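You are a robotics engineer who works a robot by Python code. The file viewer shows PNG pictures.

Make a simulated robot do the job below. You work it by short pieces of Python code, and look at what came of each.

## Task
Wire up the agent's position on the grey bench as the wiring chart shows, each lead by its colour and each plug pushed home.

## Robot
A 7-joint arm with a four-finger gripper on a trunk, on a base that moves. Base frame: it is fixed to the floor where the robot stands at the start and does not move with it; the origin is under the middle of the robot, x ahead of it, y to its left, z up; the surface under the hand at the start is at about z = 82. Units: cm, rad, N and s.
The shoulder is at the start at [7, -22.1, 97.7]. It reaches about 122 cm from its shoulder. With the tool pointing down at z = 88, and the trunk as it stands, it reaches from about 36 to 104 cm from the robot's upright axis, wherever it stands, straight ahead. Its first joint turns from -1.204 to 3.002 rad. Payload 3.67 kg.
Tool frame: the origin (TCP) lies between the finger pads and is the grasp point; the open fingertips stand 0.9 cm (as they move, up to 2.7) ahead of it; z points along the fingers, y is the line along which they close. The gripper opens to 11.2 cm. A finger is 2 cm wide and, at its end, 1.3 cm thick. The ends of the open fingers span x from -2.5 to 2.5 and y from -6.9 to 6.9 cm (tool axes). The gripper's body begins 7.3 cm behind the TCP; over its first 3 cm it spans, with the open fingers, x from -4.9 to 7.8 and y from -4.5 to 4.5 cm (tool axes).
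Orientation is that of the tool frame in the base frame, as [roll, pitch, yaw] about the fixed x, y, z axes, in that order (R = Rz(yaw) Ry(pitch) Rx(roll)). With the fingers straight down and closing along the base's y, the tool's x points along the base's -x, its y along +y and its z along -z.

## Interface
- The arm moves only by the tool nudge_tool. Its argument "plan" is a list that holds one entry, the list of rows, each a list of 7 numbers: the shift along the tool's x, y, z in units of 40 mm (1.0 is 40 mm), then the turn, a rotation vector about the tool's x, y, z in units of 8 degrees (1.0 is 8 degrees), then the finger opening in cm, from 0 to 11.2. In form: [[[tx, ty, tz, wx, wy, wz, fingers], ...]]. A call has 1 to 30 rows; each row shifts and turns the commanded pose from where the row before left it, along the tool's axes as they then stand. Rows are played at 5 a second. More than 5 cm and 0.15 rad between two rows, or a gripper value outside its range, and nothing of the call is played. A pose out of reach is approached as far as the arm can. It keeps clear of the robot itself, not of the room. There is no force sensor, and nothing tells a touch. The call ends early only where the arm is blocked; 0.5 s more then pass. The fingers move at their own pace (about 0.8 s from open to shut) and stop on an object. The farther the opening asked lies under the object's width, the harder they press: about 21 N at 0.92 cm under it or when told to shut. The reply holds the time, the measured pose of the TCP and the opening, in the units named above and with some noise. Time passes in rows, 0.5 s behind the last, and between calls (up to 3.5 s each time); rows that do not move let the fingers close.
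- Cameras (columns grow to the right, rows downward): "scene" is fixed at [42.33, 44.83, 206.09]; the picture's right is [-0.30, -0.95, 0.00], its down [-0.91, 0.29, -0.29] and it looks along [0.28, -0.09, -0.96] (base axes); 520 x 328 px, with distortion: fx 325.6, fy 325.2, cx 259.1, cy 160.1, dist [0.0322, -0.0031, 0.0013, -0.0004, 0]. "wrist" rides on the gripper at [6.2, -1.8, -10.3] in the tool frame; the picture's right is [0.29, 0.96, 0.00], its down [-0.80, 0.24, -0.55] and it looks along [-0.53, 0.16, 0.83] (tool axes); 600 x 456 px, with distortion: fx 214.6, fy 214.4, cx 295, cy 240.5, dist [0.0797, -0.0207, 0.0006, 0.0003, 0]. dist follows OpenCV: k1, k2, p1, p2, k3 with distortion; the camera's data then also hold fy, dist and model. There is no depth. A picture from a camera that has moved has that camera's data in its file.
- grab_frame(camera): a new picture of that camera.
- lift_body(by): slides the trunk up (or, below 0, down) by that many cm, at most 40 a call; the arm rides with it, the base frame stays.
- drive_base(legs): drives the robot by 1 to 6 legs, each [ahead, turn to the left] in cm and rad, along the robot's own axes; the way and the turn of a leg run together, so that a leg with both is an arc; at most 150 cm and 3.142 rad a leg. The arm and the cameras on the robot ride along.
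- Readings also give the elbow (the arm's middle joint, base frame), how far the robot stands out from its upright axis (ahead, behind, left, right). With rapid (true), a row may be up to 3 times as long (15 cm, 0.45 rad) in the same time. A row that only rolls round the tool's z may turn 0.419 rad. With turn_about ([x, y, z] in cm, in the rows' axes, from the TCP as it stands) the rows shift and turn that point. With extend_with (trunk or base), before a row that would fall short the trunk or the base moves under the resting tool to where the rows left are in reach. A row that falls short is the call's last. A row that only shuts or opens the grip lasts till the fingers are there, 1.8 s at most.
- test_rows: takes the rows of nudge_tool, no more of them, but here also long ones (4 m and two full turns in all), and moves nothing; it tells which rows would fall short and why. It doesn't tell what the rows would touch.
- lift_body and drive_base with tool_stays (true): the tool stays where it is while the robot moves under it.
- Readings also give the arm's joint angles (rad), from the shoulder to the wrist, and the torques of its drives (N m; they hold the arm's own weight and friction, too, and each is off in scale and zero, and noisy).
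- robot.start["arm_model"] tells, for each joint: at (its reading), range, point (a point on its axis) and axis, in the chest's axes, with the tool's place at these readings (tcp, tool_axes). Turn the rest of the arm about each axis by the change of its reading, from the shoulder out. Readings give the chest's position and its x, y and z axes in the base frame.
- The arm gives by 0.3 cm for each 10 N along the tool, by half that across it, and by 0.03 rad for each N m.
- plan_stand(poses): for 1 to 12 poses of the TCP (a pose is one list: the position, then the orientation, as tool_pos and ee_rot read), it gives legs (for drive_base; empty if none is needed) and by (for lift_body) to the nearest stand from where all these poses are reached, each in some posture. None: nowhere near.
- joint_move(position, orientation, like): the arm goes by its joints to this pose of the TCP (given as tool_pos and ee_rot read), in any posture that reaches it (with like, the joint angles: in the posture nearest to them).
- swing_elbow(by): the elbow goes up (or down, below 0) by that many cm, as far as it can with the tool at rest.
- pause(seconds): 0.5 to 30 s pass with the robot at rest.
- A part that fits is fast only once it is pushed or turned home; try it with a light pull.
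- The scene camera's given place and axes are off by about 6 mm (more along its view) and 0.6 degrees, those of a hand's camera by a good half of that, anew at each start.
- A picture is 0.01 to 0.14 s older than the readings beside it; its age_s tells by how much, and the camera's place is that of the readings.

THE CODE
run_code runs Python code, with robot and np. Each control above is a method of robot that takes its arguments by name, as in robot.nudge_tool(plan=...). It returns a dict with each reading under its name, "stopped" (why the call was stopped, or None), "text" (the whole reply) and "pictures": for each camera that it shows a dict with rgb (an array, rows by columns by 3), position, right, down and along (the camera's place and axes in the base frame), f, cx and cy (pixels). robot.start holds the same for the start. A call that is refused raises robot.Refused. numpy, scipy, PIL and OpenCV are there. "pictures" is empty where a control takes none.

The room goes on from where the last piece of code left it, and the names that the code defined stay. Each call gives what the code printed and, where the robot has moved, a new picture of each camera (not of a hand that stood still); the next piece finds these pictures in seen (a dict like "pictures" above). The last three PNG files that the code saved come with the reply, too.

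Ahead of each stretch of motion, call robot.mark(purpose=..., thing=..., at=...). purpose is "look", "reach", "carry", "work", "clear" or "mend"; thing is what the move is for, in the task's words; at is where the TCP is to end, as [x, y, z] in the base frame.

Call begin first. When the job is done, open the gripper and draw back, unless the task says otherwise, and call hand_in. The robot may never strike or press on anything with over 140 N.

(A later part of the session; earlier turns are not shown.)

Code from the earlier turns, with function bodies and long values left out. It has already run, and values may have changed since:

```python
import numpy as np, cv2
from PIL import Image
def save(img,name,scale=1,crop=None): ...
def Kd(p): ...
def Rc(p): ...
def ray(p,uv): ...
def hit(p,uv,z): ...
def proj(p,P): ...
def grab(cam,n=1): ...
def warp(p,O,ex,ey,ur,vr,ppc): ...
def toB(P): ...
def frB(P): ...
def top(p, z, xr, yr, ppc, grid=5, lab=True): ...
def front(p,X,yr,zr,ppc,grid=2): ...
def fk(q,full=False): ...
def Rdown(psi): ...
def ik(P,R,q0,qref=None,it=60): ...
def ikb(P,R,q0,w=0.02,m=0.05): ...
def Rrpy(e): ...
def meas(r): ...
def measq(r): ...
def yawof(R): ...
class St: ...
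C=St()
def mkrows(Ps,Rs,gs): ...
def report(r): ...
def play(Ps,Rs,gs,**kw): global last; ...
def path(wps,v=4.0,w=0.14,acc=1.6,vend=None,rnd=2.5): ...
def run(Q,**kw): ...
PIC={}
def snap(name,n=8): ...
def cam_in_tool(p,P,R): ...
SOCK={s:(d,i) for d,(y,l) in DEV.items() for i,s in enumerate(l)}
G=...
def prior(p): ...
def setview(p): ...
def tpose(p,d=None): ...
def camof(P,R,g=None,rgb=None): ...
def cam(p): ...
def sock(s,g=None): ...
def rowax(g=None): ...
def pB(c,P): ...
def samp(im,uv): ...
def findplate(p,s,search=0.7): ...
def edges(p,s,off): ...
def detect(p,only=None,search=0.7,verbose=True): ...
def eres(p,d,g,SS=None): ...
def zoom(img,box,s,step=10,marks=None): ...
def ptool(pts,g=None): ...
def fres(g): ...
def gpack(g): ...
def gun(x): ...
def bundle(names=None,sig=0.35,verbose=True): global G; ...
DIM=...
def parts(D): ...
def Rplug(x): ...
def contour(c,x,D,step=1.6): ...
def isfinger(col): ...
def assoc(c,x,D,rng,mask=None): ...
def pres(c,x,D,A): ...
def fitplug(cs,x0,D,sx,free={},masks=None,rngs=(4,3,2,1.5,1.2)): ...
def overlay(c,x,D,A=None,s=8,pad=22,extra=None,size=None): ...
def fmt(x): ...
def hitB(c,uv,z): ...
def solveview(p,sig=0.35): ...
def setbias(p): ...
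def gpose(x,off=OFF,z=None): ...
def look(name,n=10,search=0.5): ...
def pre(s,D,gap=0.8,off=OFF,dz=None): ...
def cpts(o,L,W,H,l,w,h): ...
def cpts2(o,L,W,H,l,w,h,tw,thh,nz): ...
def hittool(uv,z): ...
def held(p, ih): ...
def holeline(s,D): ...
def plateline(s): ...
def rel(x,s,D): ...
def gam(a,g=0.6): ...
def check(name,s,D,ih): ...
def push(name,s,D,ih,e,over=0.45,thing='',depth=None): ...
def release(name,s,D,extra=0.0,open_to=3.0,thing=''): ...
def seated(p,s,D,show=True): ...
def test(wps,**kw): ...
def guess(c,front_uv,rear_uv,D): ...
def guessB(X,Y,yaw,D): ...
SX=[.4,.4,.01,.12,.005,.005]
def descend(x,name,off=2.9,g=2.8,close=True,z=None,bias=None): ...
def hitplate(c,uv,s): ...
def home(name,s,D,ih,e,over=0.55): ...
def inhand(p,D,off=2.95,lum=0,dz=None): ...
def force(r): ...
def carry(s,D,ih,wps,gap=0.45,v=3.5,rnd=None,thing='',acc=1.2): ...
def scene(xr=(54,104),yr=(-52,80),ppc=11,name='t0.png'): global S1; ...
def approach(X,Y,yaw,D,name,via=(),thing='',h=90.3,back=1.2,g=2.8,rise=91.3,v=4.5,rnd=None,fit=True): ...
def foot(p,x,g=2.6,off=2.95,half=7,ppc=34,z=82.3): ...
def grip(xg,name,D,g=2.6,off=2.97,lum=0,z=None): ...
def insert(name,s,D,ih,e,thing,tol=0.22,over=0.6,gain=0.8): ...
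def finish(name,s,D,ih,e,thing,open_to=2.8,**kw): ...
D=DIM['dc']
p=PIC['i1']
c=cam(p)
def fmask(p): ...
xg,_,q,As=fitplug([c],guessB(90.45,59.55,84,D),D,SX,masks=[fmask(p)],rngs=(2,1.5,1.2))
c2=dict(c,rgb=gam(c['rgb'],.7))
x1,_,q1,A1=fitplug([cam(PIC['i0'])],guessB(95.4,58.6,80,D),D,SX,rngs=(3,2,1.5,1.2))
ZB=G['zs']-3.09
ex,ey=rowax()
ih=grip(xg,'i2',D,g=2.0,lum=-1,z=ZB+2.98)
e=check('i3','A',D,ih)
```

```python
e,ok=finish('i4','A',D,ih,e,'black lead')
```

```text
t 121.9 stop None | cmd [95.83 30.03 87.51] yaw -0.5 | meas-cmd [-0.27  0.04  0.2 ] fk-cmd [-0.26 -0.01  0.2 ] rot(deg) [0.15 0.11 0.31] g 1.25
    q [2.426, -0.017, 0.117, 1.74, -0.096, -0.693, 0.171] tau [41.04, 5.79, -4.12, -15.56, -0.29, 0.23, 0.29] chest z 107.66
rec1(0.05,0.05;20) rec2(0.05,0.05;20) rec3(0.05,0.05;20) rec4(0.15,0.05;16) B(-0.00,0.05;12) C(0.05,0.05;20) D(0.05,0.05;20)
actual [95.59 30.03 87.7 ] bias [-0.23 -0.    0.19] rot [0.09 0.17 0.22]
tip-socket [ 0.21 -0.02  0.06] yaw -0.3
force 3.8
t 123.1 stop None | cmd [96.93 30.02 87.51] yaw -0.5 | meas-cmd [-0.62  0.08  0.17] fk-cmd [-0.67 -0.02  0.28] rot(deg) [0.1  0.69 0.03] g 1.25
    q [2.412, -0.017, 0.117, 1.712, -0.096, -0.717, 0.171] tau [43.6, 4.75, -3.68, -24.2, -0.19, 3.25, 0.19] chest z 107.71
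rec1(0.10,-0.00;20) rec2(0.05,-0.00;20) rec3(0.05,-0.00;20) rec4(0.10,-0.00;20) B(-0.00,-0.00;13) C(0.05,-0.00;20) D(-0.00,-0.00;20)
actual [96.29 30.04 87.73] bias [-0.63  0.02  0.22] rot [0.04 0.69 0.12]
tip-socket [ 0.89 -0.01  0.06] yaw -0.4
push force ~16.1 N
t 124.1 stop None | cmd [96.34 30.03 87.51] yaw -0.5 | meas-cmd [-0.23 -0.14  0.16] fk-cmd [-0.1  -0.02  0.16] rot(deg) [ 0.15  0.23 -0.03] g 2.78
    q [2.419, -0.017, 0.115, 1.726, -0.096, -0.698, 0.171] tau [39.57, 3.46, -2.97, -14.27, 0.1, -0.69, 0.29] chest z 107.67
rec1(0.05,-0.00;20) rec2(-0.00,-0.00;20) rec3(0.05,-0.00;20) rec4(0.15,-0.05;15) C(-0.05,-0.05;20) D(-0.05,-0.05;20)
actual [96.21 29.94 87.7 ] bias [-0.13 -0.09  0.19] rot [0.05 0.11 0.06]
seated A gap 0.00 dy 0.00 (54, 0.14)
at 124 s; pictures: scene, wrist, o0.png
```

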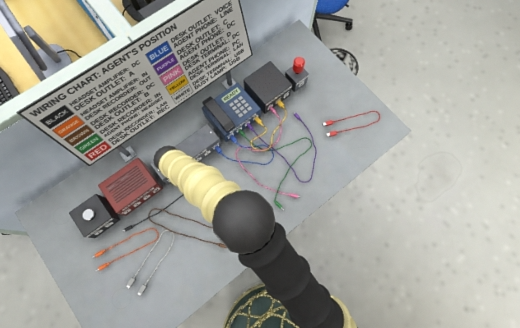

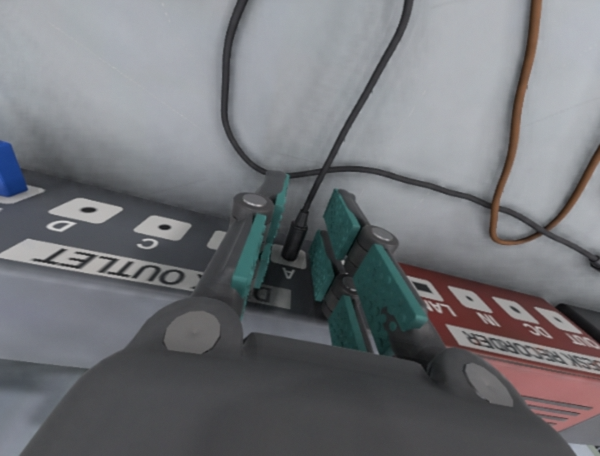

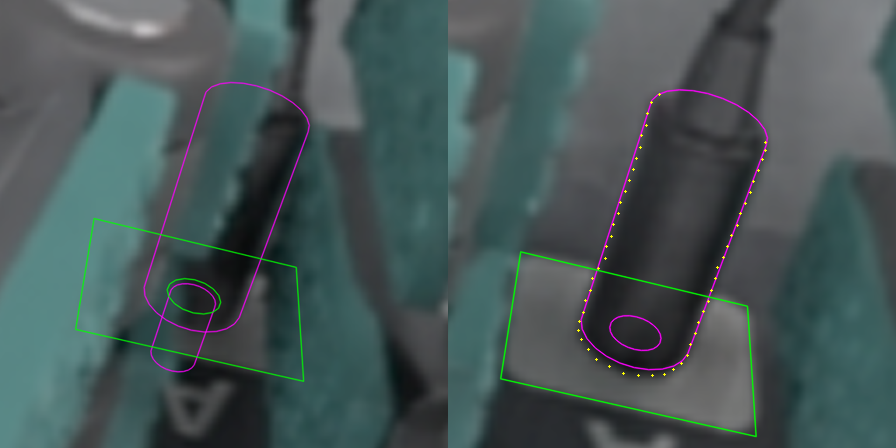

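```python
c0=camof(np.zeros(3),np.eye(3))
def onx(uv,x):
    o=toB(c0['position']); d=toB(ray(c0,uv)[0]); return (o+d*(x-o[0])/d[0]).round(2)
for nm,uv in (('knuckle centre',(248,198)),('knuckle outer',(227,200)),('link outer mid',(207,262)),('link outer low',(195,292)),('base centre',(192,332)),('base outer',(140,325))): print(nm,onx(uv,2.5))
D=DIM['dc']
xg=approach(95.22,58.42,81,D,'j0',via=[(91,43,94,45)],thing='black lead, second plug',g=2.4,h=91.5,back=0.8,rise=92)
c=cam(PIC['j0']); xg,_,q,As=fitplug([c],guessB(95.22,58.42,81,D),D,SX,masks=[fmask(PIC['j0'])],rngs=(3,2,1.5,1.2)); print(fmt(xg),q)
save(np.hstack([overlay(c,xg,D,As[0],pad=15)[:476],foot(PIC['j0'],xg,2.2)]),'o0.png')
```

```text
knuckle centre [ 2.5  -2.96 -1.96]
knuckle outer [ 2.5 -3.6 -2.6]
link outer mid [ 2.5  -3.17 -5.98]
link outer low [ 2.5  -3.1  -6.89]
base centre [ 2.5  -2.83 -7.7 ]
base outer [ 2.5  -3.61 -7.7 ]
t 127.1 stop None | cmd [94.63 54.72 91.5 ] yaw 81.0 | meas-cmd [-0.18  0.05  0.22] fk-cmd [-0.25 -0.06  0.11] rot(deg) [-0.23  0.36  0.2 ] g 2.44
    q [2.342, -0.063, 0.576, 1.58, -0.473, -0.892, -0.649] tau [41.16, 11.63, 3.27, -16.6, 0.13, -0.69, 0.12] chest z 107.66
rec1(0.25,-0.70;17) rec2(0.10,-0.70;18) rec3(-0.00,-0.70;10)
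actual [94.55 54.66 91.72] bias [-0.08 -0.05  0.22] rot [-0.23  0.27  0.15]
X 95.26 Y 58.38 Z 82.63 yaw 77.8 pitch -0.0 roll -0.0 (44, 0.24)
X 95.29 Y 58.42 Z 82.63 yaw 77.3 pitch -0.0 roll -0.0 (24, 0.12)
at 127 s; pictures: scene, wrist, o0.png
```

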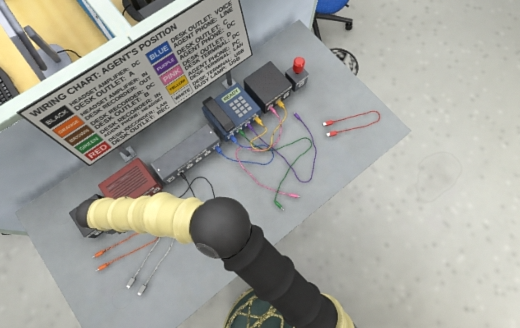

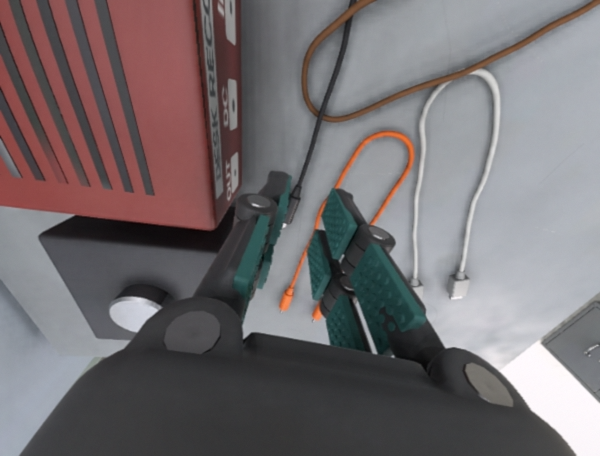

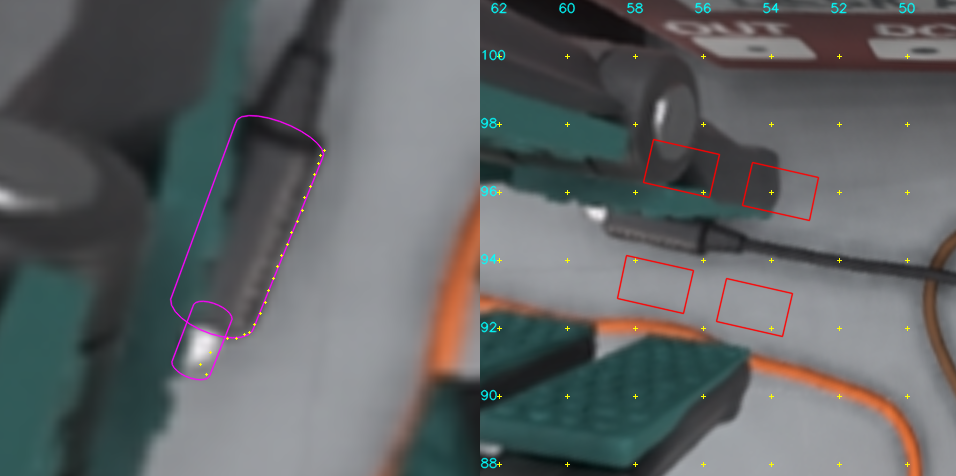

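```python
PIC['j0']['E']=[]; PIC['j0']['d']=np.zeros(6); setbias(PIC['j0'])
xg=guessB(95.25,58.42,79.5,D)
_detect=detect
def detect(p,only=None,search=0.7,verbose=True):
    c=cam(p); o=toB(c['position']); ok=[s for s in (only or SOCK) if (sock(s)-o)@ex/np.linalg.norm(sock(s)-o)>0.27]
    if ok: _detect(p,ok,search,verbose)
    else: p['E']=[]
ih=grip(xg,'j1',D,g=2.2,lum=-1)
```

```text
actual [94.41 54.69 91.68] bias [-0.23 -0.02  0.18] rot [-0.23  0.28  0.12]
t 128.9 stop None | cmd [94.84 55.51 84.83] yaw 79.5 | meas-cmd [-0.09  0.04 -0.01] fk-cmd [-0.17  0.04  0.03] rot(deg) [0.2  0.11 0.1 ] g 1.28
    q [2.264, -0.108, 0.538, 1.573, -0.482, -0.796, -0.613] tau [42.79, 10.61, 3.69, -14.56, 0.22, -0.59, 0.29] chest z 107.66

actual [94.73 55.52 84.84] bias [-0.12  0.01  0.  ] rot [0.21 0.06 0.16]
in hand [-2.99 -0.01  2.21  0.    0.  ] [-2.95 -2.99 -2.99 -3.01]
at 129 s; pictures: scene, wrist, z0.png
```

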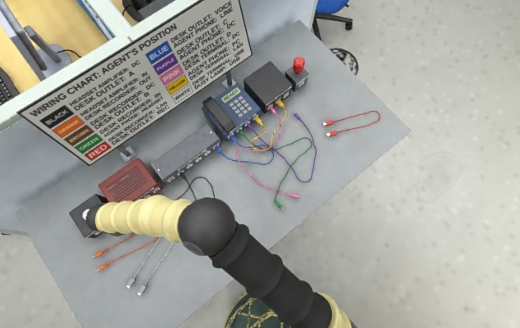

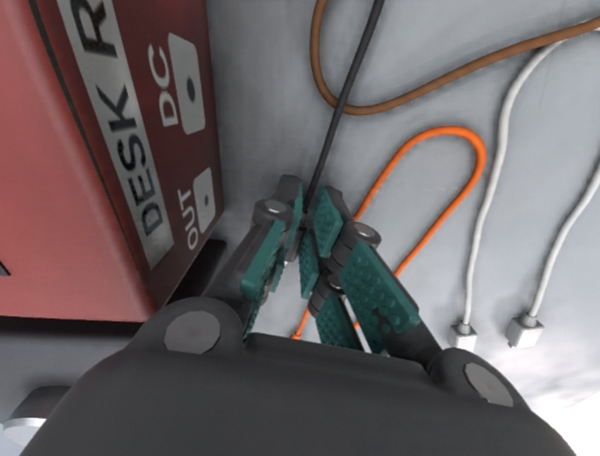

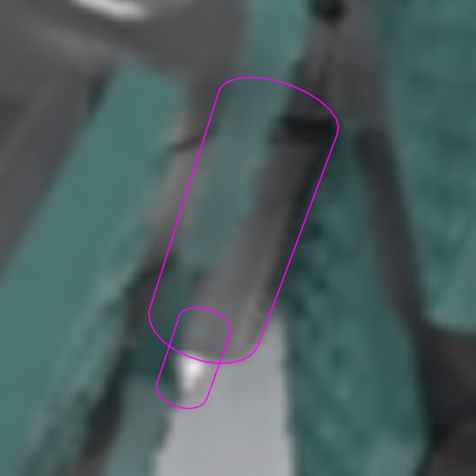

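```python
r=carry('amp1',D,ih,[(C.P[0]-0.6,C.P[1],88.3,79),(90.8,63.5,88.3,12)],rnd=[1.8,2],v=3.3,thing='black lead, second plug to amplifier DC')
e=check('j2','amp1',D,ih)
```

```text
t 132.2 stop None | cmd [95.4  65.44 87.2 ] yaw -0.5 | meas-cmd [-0.19 -0.02  0.11] fk-cmd [-0.23 -0.02  0.01] rot(deg) [0.03 0.11 0.26] g 1.28
    q [2.258, -0.255, 0.569, 1.407, -0.368, -0.895, 0.787] tau [42.79, 15.57, 2.23, -16.0, 0.21, -0.57, 0.28] chest z 107.61
rec1(-0.00,-0.20;20) rec2(-0.00,-0.20;12)
actual [95.37 65.36 87.38] bias [-0.03 -0.08  0.18] rot [-0.03  0.15  0.34]
tip-socket [-0.44  0.02  0.03] yaw -0.2
at 132 s; pictures: scene, wrist, o0.png
```

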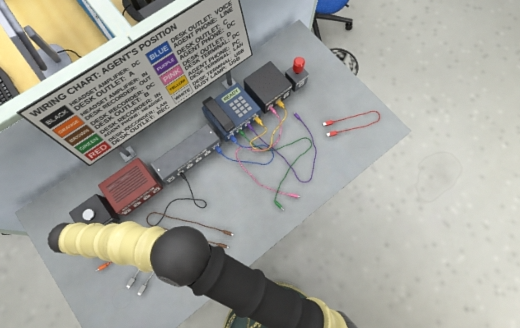

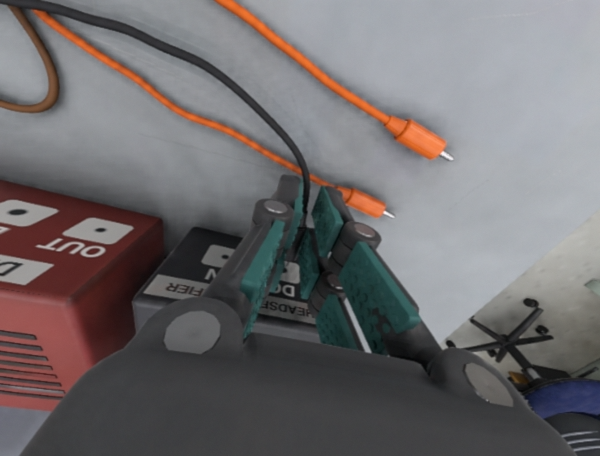

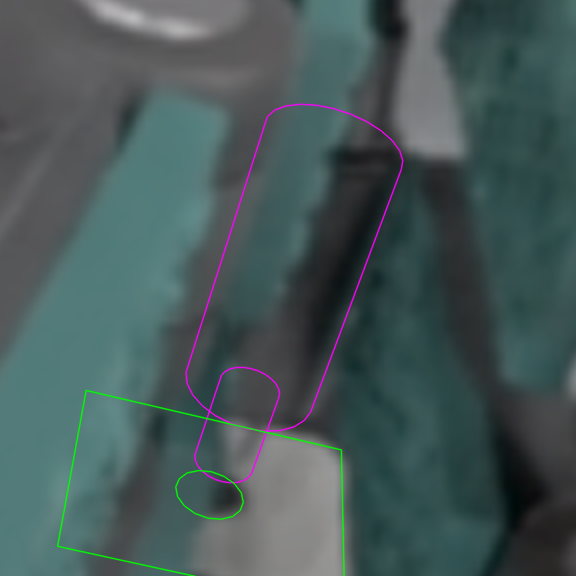

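```python
e,ok=finish('j3','amp1',D,ih,e,'black lead')
p=PIC[list(PIC)[-1]]; c=cam(p); Dj=DIM['jack']; ims=[]; XO=[]
for g_ in ((93.8,71.4,80),(89.2,72.5,79)):
    x,_,q,As=fitplug([c],guessB(*g_,Dj),Dj,SX,masks=[fmask(p)],rngs=(8,6,4,3,2,1.5,1.2)); print(fmt(x),q); ims.append(overlay(c,x,Dj,As[0],pad=12)); XO.append(x)
save(np.hstack(ims+[cv2.resize(top(c,82.3,(84,100),(52,78),24),(780,480))]),'t0.png')
```

```text
t 133.3 stop None | cmd [96.26 65.42 87.18] yaw -0.5 | meas-cmd [-0.25  0.    0.22] fk-cmd [-0.39  0.06  0.16] rot(deg) [-0.03  0.34 -0.32] g 1.28
    q [2.248, -0.258, 0.564, 1.382, -0.363, -0.911, 0.787] tau [43.0, 16.0, 1.61, -18.36, -0.16, 0.12, 0.07] chest z 107.61
rec1(-0.00,-0.05;20) rec2(-0.00,-0.10;11)
actual [96.01 65.4  87.41] bias [-0.25 -0.02  0.23] rot [-0.1   0.32 -0.27]
tip-socket [0.2  0.02 0.05] yaw -0.8
force 3.3
t 134.2 stop None | cmd [97.37 65.41 87.18] yaw -0.5 | meas-cmd [-0.66 -0.06  0.13] fk-cmd [-0.62 -0.    0.23] rot(deg) [-0.25  0.86 -0.26] g 1.21
    q [2.231, -0.258, 0.56, 1.351, -0.36, -0.934, 0.773] tau [46.61, 19.66, -1.78, -25.46, -1.98, 3.0, 0.06] chest z 107.68
rec1(-0.00,-0.00;20) rec2(0.05,-0.05;11)
actual [96.74 65.36 87.39] bias [-0.63 -0.05  0.21] rot [-0.24  0.82 -0.19]
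tip-socket [ 0.9  -0.01 -0.01] yaw -0.7
push force ~15.1 N
t 135.3 stop None | cmd [96.79 65.41 87.18] yaw -0.5 | meas-cmd [-0.01  0.04  0.19] fk-cmd [-0.17  0.06  0.23] rot(deg) [-0.2   0.17 -0.2 ] g 2.85
    q [2.241, -0.26, 0.56, 1.365, -0.361, -0.918, 0.778] tau [41.8, 15.58, 1.96, -16.76, 0.07, -0.7, 0.21] chest z 107.67
rec1(-0.00,-0.05;20) rec2(0.05,-0.05;11)
actual [96.7  65.42 87.46] bias [-0.08  0.    0.28] rot [-0.16  0.17 -0.16]
seated amp1 gap 0.02 dy -0.01 (56, 0.21)
X 94.18 Y 71.15 Z 82.63 yaw 80.6 pitch -0.1 roll -0.0 (81, 0.28)
X 89.60 Y 72.45 Z 82.63 yaw 79.4 pitch -0.2 roll -0.0 (91, 0.45)
at 135 s; pictures: scene, wrist, o0.png, t0.png
```

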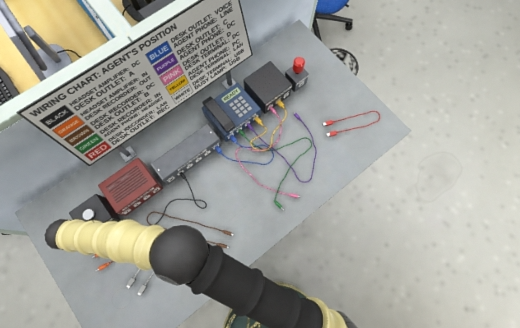

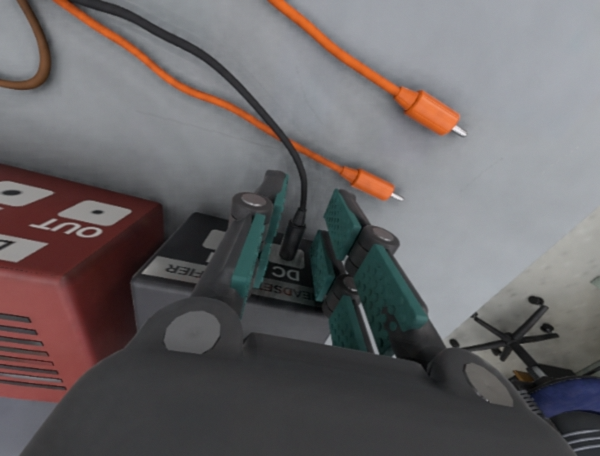

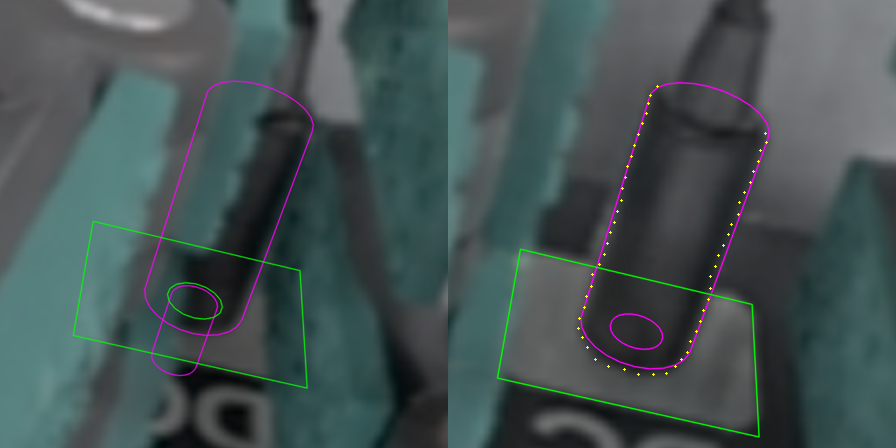

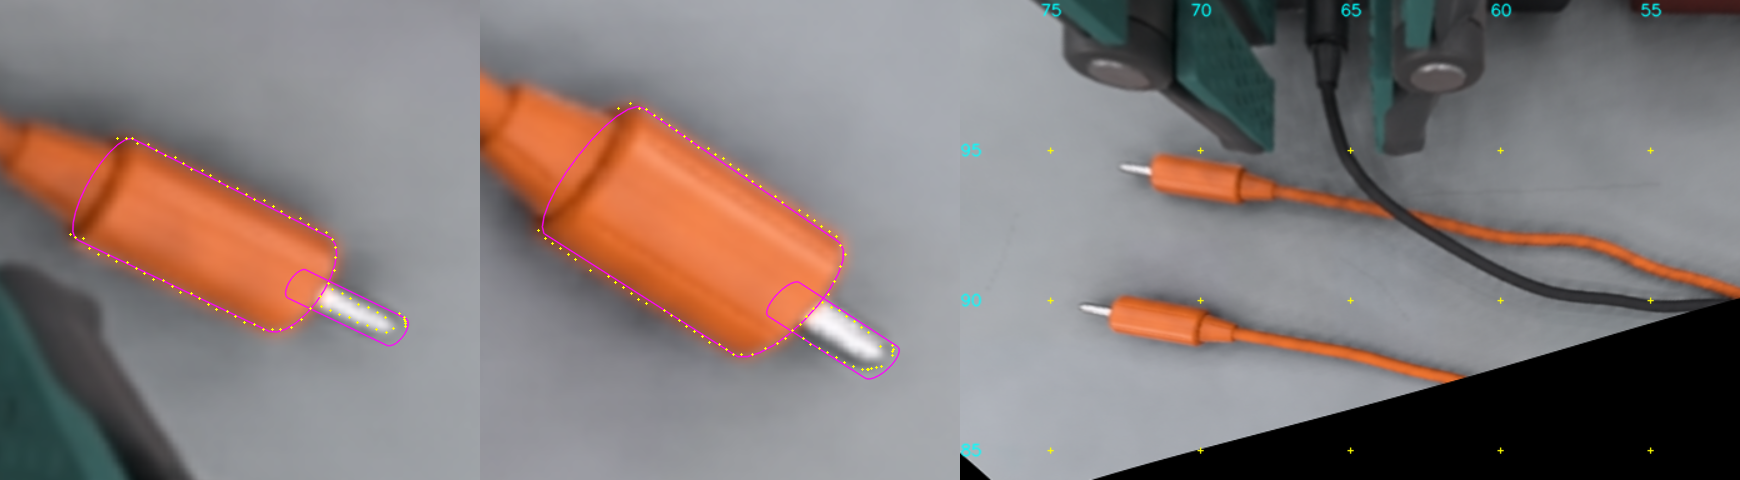

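```python
D=DIM['jack']; xg=XO[0]; a=np.degrees(xg[3]); b=np.array([-0.15,0,0.1])
robot.mark(purpose='reach',thing='orange lead, first plug',at=[float(v) for v in frB(gpose(xg,2.85))])
t=gpose(xg,1.9)-b
run(path([(C.P[0]-0.7,C.P[1],91.3,C.yaw,2.8),(t[0],t[1]+0.3,90.5,a,2.2),(*t,a,2.2)],v=3.5,acc=1.3,vend=0.45,rnd=[1.8,1.8]))
p=look('k0'); c=cam(p); x,_,q,As=fitplug([c],xg,D,SX,masks=[fmask(p)],rngs=(3,2,1.5,1.2)); print(fmt(x),q); save(overlay(c,x,D,As[0],pad=25),'o0.png')
P,R=tpose(p); print('in tool',(R.T@(x[:3]-P)).round(2))
```

```text
t 138.7 stop None | cmd [94.02 69.27 84.81] yaw 80.6 | meas-cmd [-0.06  0.02  0.24] fk-cmd [-0.19  0.08  0.1 ] rot(deg) [-0.15 -0.18  0.02] g 2.2
    q [2.093, -0.159, 0.815, 1.375, -0.759, -0.998, -0.347] tau [44.82, 11.0, 7.52, -13.13, 0.16, -0.71, 0.13] chest z 107.7

actual [93.94 69.26 84.98] bias [-0.08 -0.02  0.17] rot [-0.18 -0.07  0.01]
X 94.07 Y 71.21 Z 82.63 yaw 83.7 pitch -0.2 roll -0.0 (66, 0.27)
in tool [-1.95  0.19  2.35]
at 139 s; pictures: scene, wrist, o0.png
```

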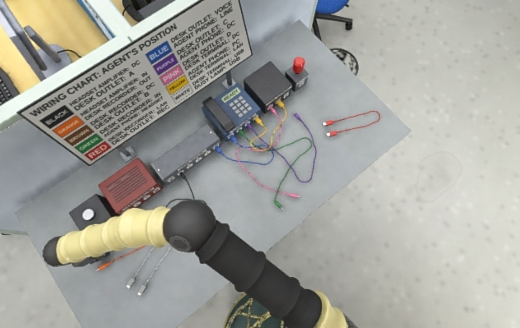

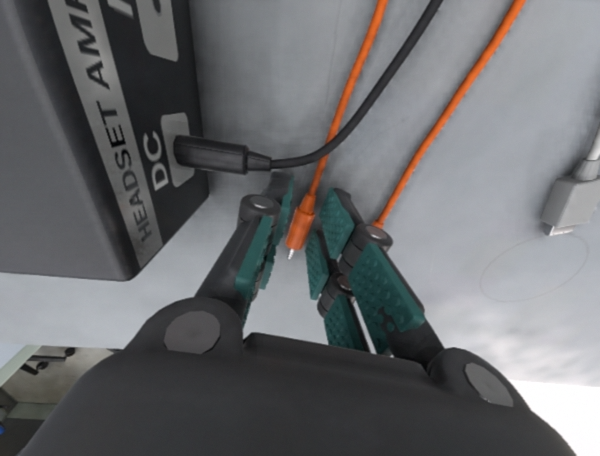

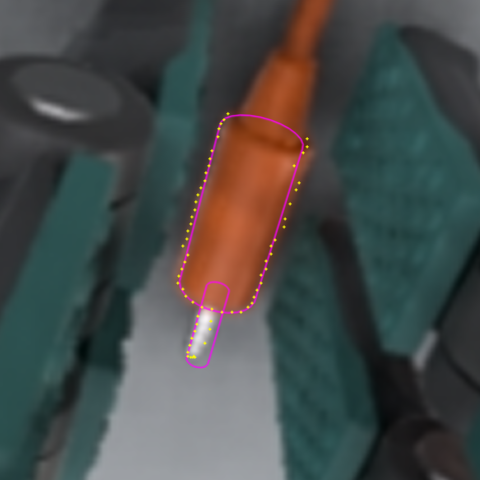

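```python
P1=C.P+C.R@np.array([0.92,0.17,0.03])
run([(*(C.P+(P1-C.P)*0.55),C.yaw,2.2),(*P1,C.yaw,2.2),(*P1,C.yaw,2.2),(*P1,C.yaw,0.2)])
p=look('k1'); ih=inhand(p,D,2.87)
```

```text
t 139.9 stop None | cmd [93.7  68.39 84.78] yaw 80.6 | meas-cmd [-0.03  0.11  0.23] fk-cmd [-0.21  0.05  0.01] rot(deg) [-0.26 -0.17  0.02] g 1.27
    q [2.103, -0.147, 0.808, 1.403, -0.763, -0.983, -0.344] tau [43.47, 11.84, 6.1, -13.66, 0.23, -0.67, 0.23] chest z 107.7

actual [93.64 68.36 84.93] bias [-0.06 -0.04  0.15] rot [-0.24 -0.12  0.07]
in hand [-2.95 -0.01  2.3   0.    0.  ] [-2.93 -2.97 -2.97 -2.93]
at 140 s; pictures: scene, wrist, z0.png
```

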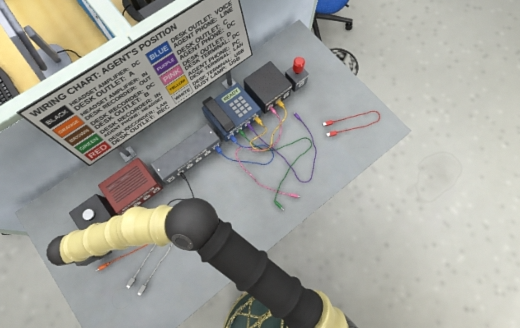

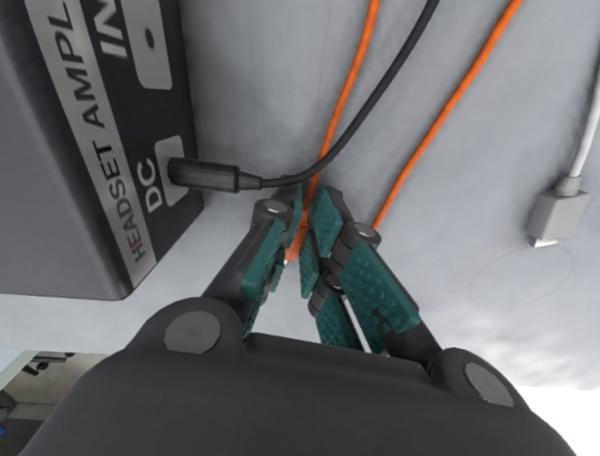

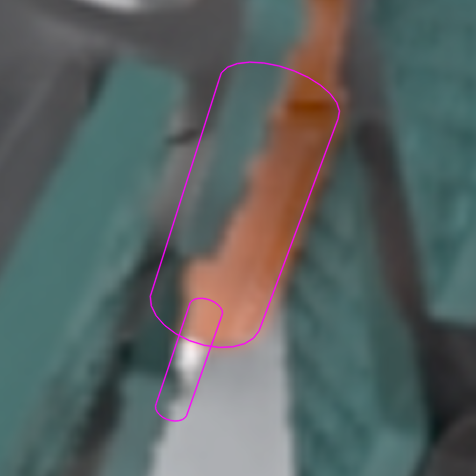

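```python
r=carry('amp2',D,ih,[(C.P[0]-1.2,C.P[1]+0.2,88.3,80),(87.5,65,89.5,40),(88,61.5,88.3,5)],rnd=[1.8,2,1.5],v=3.3,thing='orange lead, first plug to amplifier IN')
e=check('k2','amp2',D,ih)
```

```text
t 143.5 stop None | cmd [94.91 61.25 87.29] yaw -0.5 | meas-cmd [ 0.03 -0.12  0.29] fk-cmd [-0.16 -0.07  0.19] rot(deg) [-0.21 -0.06  0.03] g 1.27
    q [2.297, -0.215, 0.532, 1.489, -0.354, -0.852, 0.754] tau [40.72, 12.65, 0.99, -15.37, -0.07, -0.83, 0.23] chest z 107.67
rec1(-0.00,-0.00;12) rec2(-0.00,-0.00;20) rec3(0.05,-0.00;14)
actual [94.89 61.13 87.58] bias [-0.02 -0.12  0.29] rot [-0.26 -0.01 -0.02]
tip-socket [-0.42 -0.05  0.15] yaw -0.6
at 143 s; pictures: scene, wrist, o0.png
```

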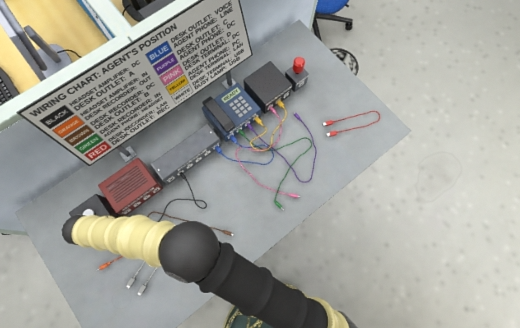

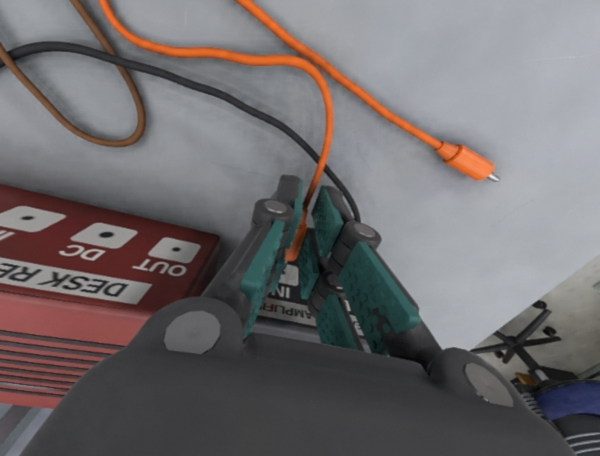

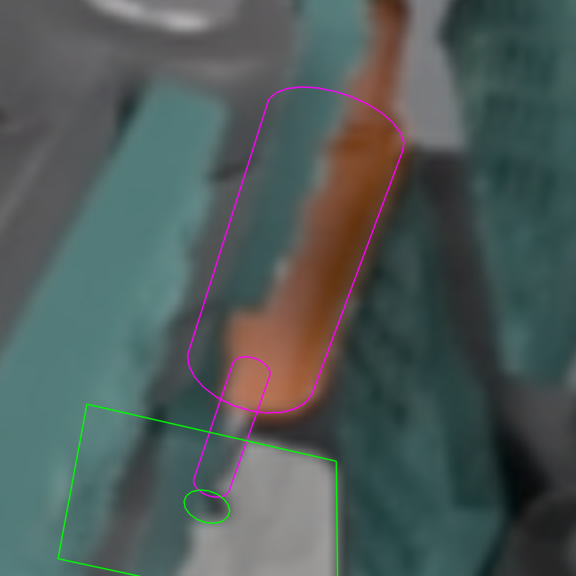

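```python
e,ok=finish('k3','amp2',D,ih,e,'orange lead')
p=PIC[list(PIC)[-1]]; c=cam(p)
x,_,q,As=fitplug([c],XO[1],Dj,SX,masks=[fmask(p)],rngs=(6,4,3,2,1.5,1.2)); print(fmt(x),q); xg=x
save(np.hstack([overlay(c,x,Dj,As[0],pad=12)[:476],foot(p,x,2.6)]),'t0.png')
```

```text
t 144.5 stop None | cmd [95.74 61.28 87.17] yaw -0.5 | meas-cmd [-0.11  0.    0.21] fk-cmd [-0.2  -0.06  0.23] rot(deg) [-0.21 -0.11  0.03] g 1.27
    q [2.285, -0.218, 0.527, 1.466, -0.354, -0.86, 0.747] tau [42.68, 14.38, -0.32, -15.29, -0.2, -0.11, 0.37] chest z 107.68
rec1(0.05,-0.05;20) rec2(0.05,-0.05;20) rec3(0.10,-0.05;12)
actual [95.65 61.17 87.49] bias [-0.09 -0.11  0.32] rot [-0.23 -0.13 -0.03]
tip-socket [0.35 0.   0.07] yaw -0.6
force 2.4
t 145.8 stop None | cmd [97.35 61.27 87.17] yaw -0.5 | meas-cmd [-0.75  0.08  0.4 ] fk-cmd [-0.63  0.06  0.34] rot(deg) [-0.2   0.69 -0.2 ] g 1.27
    q [2.258, -0.208, 0.536, 1.426, -0.367, -0.895, 0.745] tau [44.29, 18.15, -1.4, -23.95, -1.77, 2.43, 0.18] chest z 107.77
rec1(0.05,-0.05;20) rec2(0.05,-0.05;20) rec3(0.05,-0.05;11)
actual [96.68 61.18 87.55] bias [-0.67 -0.09  0.38] rot [-0.21  0.62 -0.17]
tip-socket [1.35 0.01 0.07] yaw -0.7
push force ~12.8 N
t 146.5 stop None | cmd [96.73 61.27 87.17] yaw -0.5 | meas-cmd [-0.02  0.06  0.35] fk-cmd [-0.   -0.03  0.37] rot(deg) [-0.15 -0.17 -0.26] g 2.83
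    q [2.267, -0.209, 0.534, 1.436, -0.37, -0.88, 0.75] tau [43.34, 14.95, 1.4, -15.62, 0.13, -0.7, 0.24] chest z 107.67
rec1(0.05,0.05;20) rec2(0.10,0.05;20) rec3(0.15,-0.00;11)
actual [96.72 61.25 87.52] bias [-0.01 -0.02  0.35] rot [-0.13 -0.13 -0.21]
seated amp2 gap -0.02 dy 0.02 (48, 0.24)
X 89.52 Y 72.12 Z 82.63 yaw 79.7 pitch -0.4 roll -0.1 (86, 0.39)
at 147 s; pictures: scene, wrist, o0.png, t0.png
```

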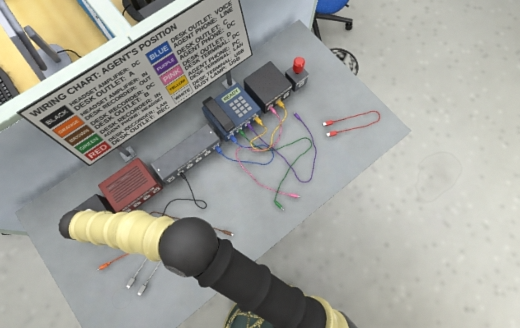

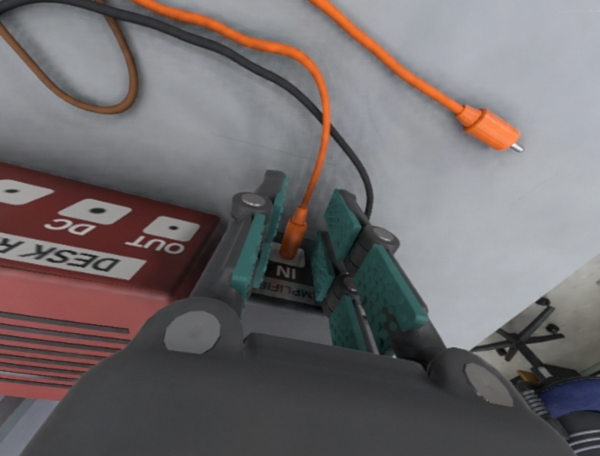

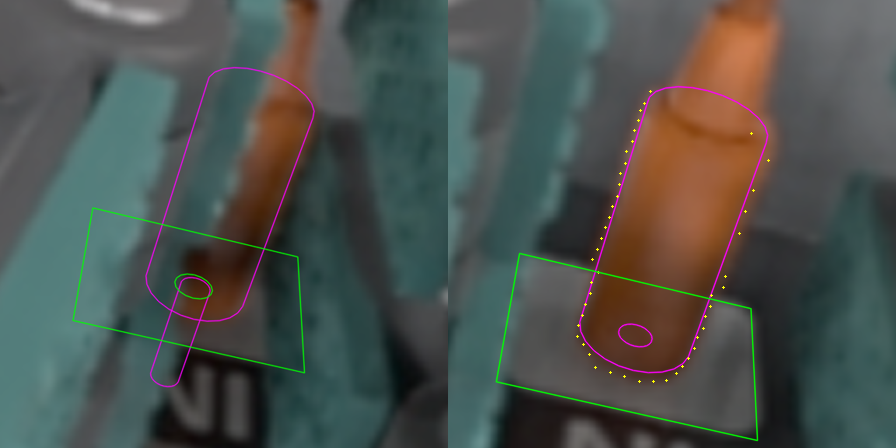

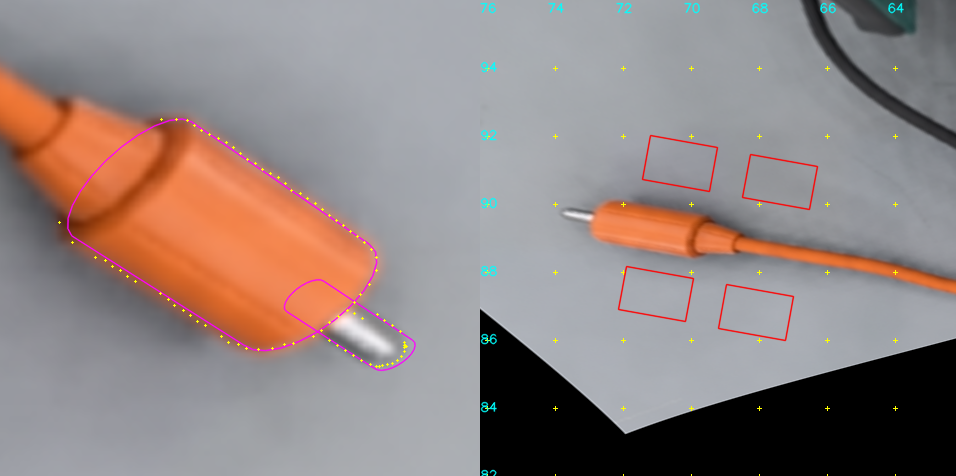

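```python
def direct(xg,name,D,thing,via=(),g=2.8,off=2.97,lum=0,b=(-0.1,0,0.12),rise=91.3,v=4.0):
    a=np.degrees(xg[3]); t=gpose(xg,off)-np.array(b)
    robot.mark(purpose='reach',thing=thing,at=[float(v) for v in frB(gpose(xg,off))])
    W=[(C.P[0]-0.7,C.P[1],rise,C.yaw,C.g)]+list(via)+[(t[0],t[1],90.0,a,g),(*t,a,g)]
    Q=path(W,v=v,w=0.145,acc=1.2,vend=0.45,rnd=[1.8]+[5]*len(via)+[2.0]); Q=np.vstack([Q,Q[-1],np.r_[Q[-1,:4],0.2]])
    run(Q); p=look(name); return inhand(p,D,off,lum)
ih=direct(xg,'l1',D,'orange lead, second plug')
```

```text
t 150.3 stop None | cmd [89.09 69.2  84.79] yaw 79.7 | meas-cmd [0.02 0.08 0.01] fk-cmd [-0.01  0.1   0.07] rot(deg) [ 0.2   0.12 -0.09] g 1.27
    q [2.157, -0.157, 0.812, 1.51, -0.745, -0.922, -0.265] tau [41.43, 13.38, 6.57, -13.69, 0.04, -0.64, 0.34] chest z 107.66

actual [89.08 69.23 84.82] bias [-0.01  0.03  0.03] rot [ 0.22  0.15 -0.03]
in hand [-3.   -0.01  2.19  0.    0.  ] [-3.01 -2.99 -2.99 -3.01]
at 150 s; pictures: scene, wrist, z0.png
```

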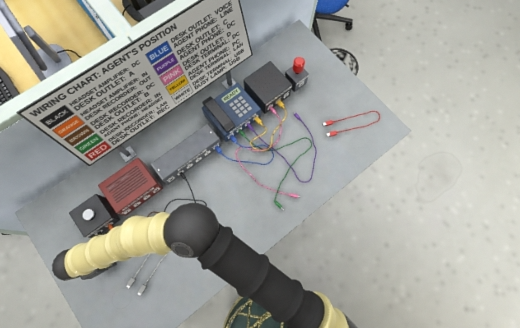

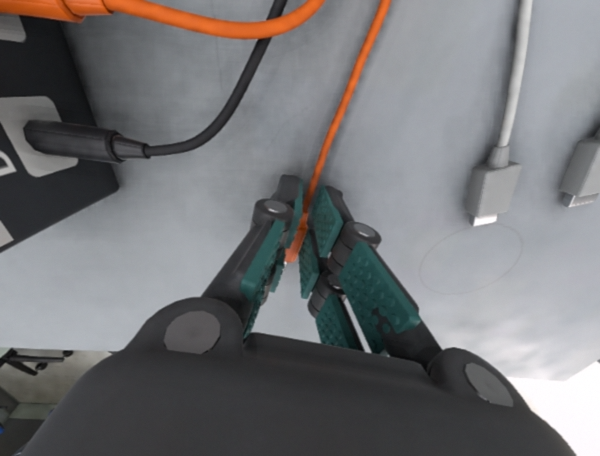

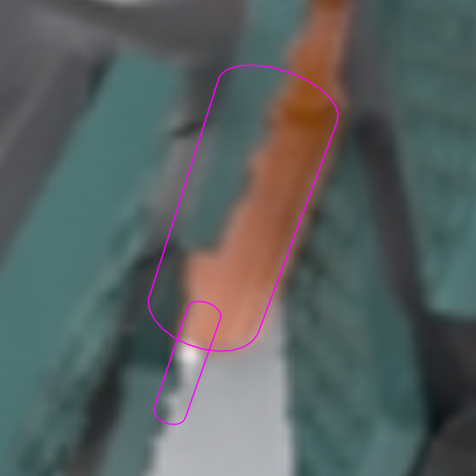

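```python
B0=np.array([-0.05,-0.06,0.2])
r=carry('rec1',D,ih,[(C.P[0],C.P[1]-0.3,89.5,78),(87,60,92,40),(88.5,54,89.3,4)],rnd=[2,3,2],v=3.5,thing='orange lead, second plug to recorder OUT')
e=check('l2','rec1',D,ih)
```

```text
t 154.0 stop None | cmd [94.77 53.62 87.12] yaw -0.5 | meas-cmd [-0.15 -0.11  0.26] fk-cmd [-0.15  0.    0.19] rot(deg) [-0.26 -0.11  0.08] g 1.25
    q [2.33, -0.124, 0.483, 1.599, -0.382, -0.796, 0.7] tau [40.89, 11.85, 1.24, -15.09, -0.03, -0.64, 0.13] chest z 107.65
rec3(-0.05,-0.10;20) rec4(-0.05,-0.05;20)
actual [94.66 53.56 87.36] bias [-0.11 -0.07  0.24] rot [-0.3  -0.07  0.09]
tip-socket [-0.51 -0.01  0.05] yaw -0.4
at 154 s; pictures: scene, wrist, o0.png
```

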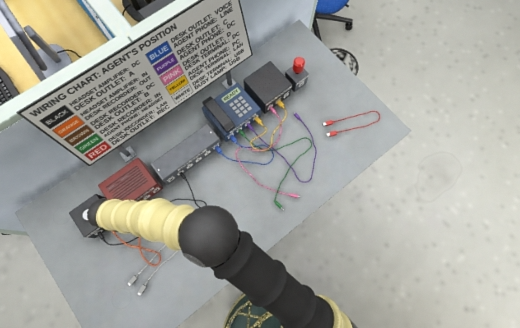

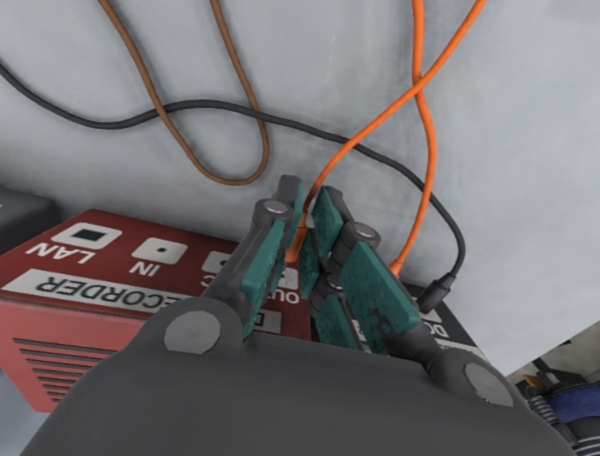

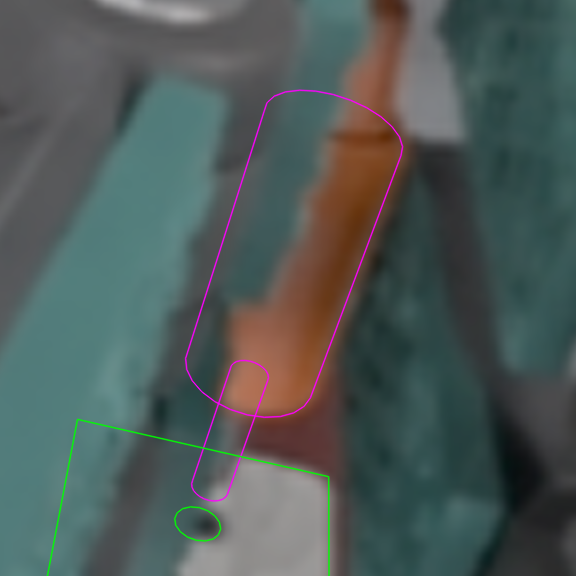

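```python
e[2]-=0.04
e,ok=finish('l3','rec1',D,ih,e,'orange lead')
scene(yr=(-10,80),ppc=12)
```

```text
t 155.1 stop None | cmd [95.7  53.63 87.12] yaw -0.5 | meas-cmd [-0.02  0.01  0.28] fk-cmd [-0.1   0.05  0.22] rot(deg) [-0.38  0.06 -0.03] g 1.25
    q [2.316, -0.126, 0.48, 1.569, -0.38, -0.813, 0.693] tau [41.66, 10.32, 2.8, -15.51, 0.1, 0.38, 0.14] chest z 107.66
amp1(0.05,0.10;10) rec3(0.05,0.05;20) rec4(0.05,0.05;20)
actual [95.63 53.58 87.38] bias [-0.08 -0.05  0.26] rot [-0.37  0.02 -0.07]
tip-socket [ 0.45 -0.    0.05] yaw -0.6
force 4.4
t 156.3 stop None | cmd [97.22 53.61 87.12] yaw -0.5 | meas-cmd [-0.77  0.06  0.19] fk-cmd [-0.73  0.06  0.25] rot(deg) [-0.32  0.46 -0.09] g 1.25
    q [2.297, -0.126, 0.478, 1.534, -0.375, -0.84, 0.679] tau [43.4, 12.23, -1.99, -22.33, -1.39, 2.82, 0.09] chest z 107.72
amp1(0.20,-0.10;9) rec3(-0.05,-0.15;20) rec4(-0.10,-0.15;20)
actual [96.59 53.58 87.41] bias [-0.63 -0.04  0.29] rot [-0.44  0.47 -0.15]
tip-socket [ 1.4  -0.    0.05] yaw -0.7
push force ~14.4 N
t 157.1 stop None | cmd [96.64 53.62 87.12] yaw -0.5 | meas-cmd [ 0.05 -0.05  0.13] fk-cmd [0.03 0.18 0.13] rot(deg) [ 0.15  0.23 -0.26] g 2.84
    q [2.299, -0.122, 0.48, 1.539, -0.375, -0.827, 0.679] tau [41.92, 11.63, 1.49, -15.2, 0.18, -0.74, 0.29] chest z 107.63
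amp1(0.05,-0.00;10) rec3(-0.05,-0.05;20) rec4(-0.10,-0.05;20)
actual [96.7  53.64 87.3 ] bias [0.05 0.02 0.18] rot [ 0.12  0.22 -0.18]
seated rec1 gap -0.03 dy 0.01 (49, 0.25)
at 157 s; pictures: scene, wrist, o0.png, t0.png
```

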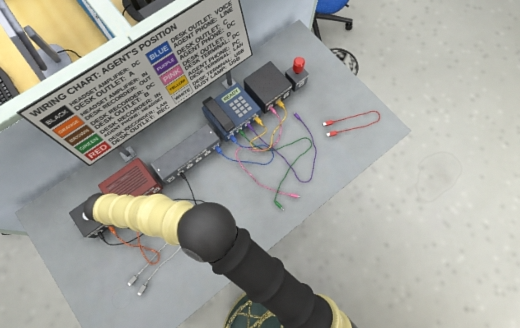

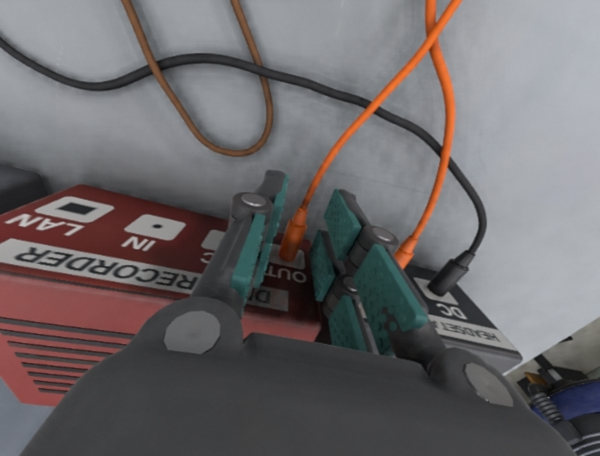

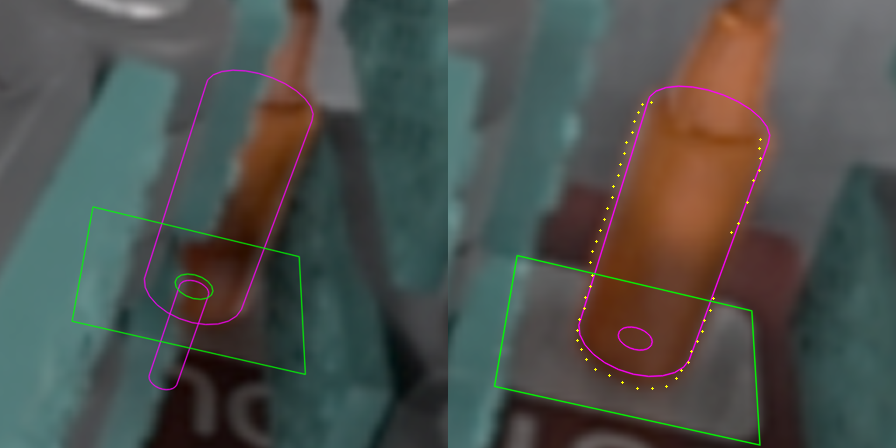

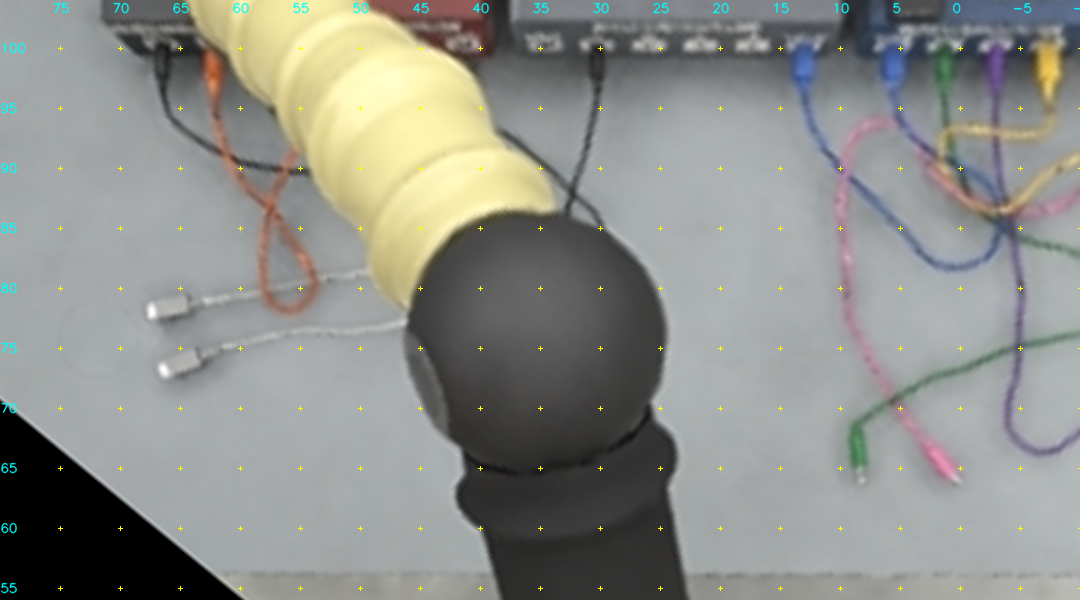

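```python
D=DIM['dc']
test([(96,53.6,92,C.yaw),(84,43,94,-70),(72.6,31.4,90.3,-148),(71.6,30.8,85,-148)])
xg=approach(69.05,29.1,-148,D,'m0',via=[(84,43,94,-70)],thing='brown lead, first plug',g=2.8,rise=92)
save(np.hstack([np.array(Image.open('o0.png'))[:476],foot(PIC['m0'],xg,2.6)]),'o0.png')
scene(yr=(0,80),ppc=12)
```

```text
23 every row is in reach
t 161.6 stop None | cmd [72.57 31.3  90.3 ] yaw -148.0 | meas-cmd [-0.14 -0.17  0.33] fk-cmd [-0.13 -0.1   0.37] rot(deg) [ 0.27 -0.04  0.01] g 2.84
    q [2.779, -0.239, 0.061, 2.306, 0.445, -0.49, 2.32] tau [25.83, 9.33, -8.02, -11.08, -0.07, -0.77, 0.11] chest z 107.67

actual [72.45 31.13 90.7 ] bias [-0.12 -0.17  0.4 ] rot [ 0.25 -0.1   0.04]
X 69.20 Y 29.37 Z 82.63 yaw -158.3 pitch -0.0 roll 0.0 (59, 0.58)
at 162 s; pictures: scene, wrist, o0.png, t0.png
```

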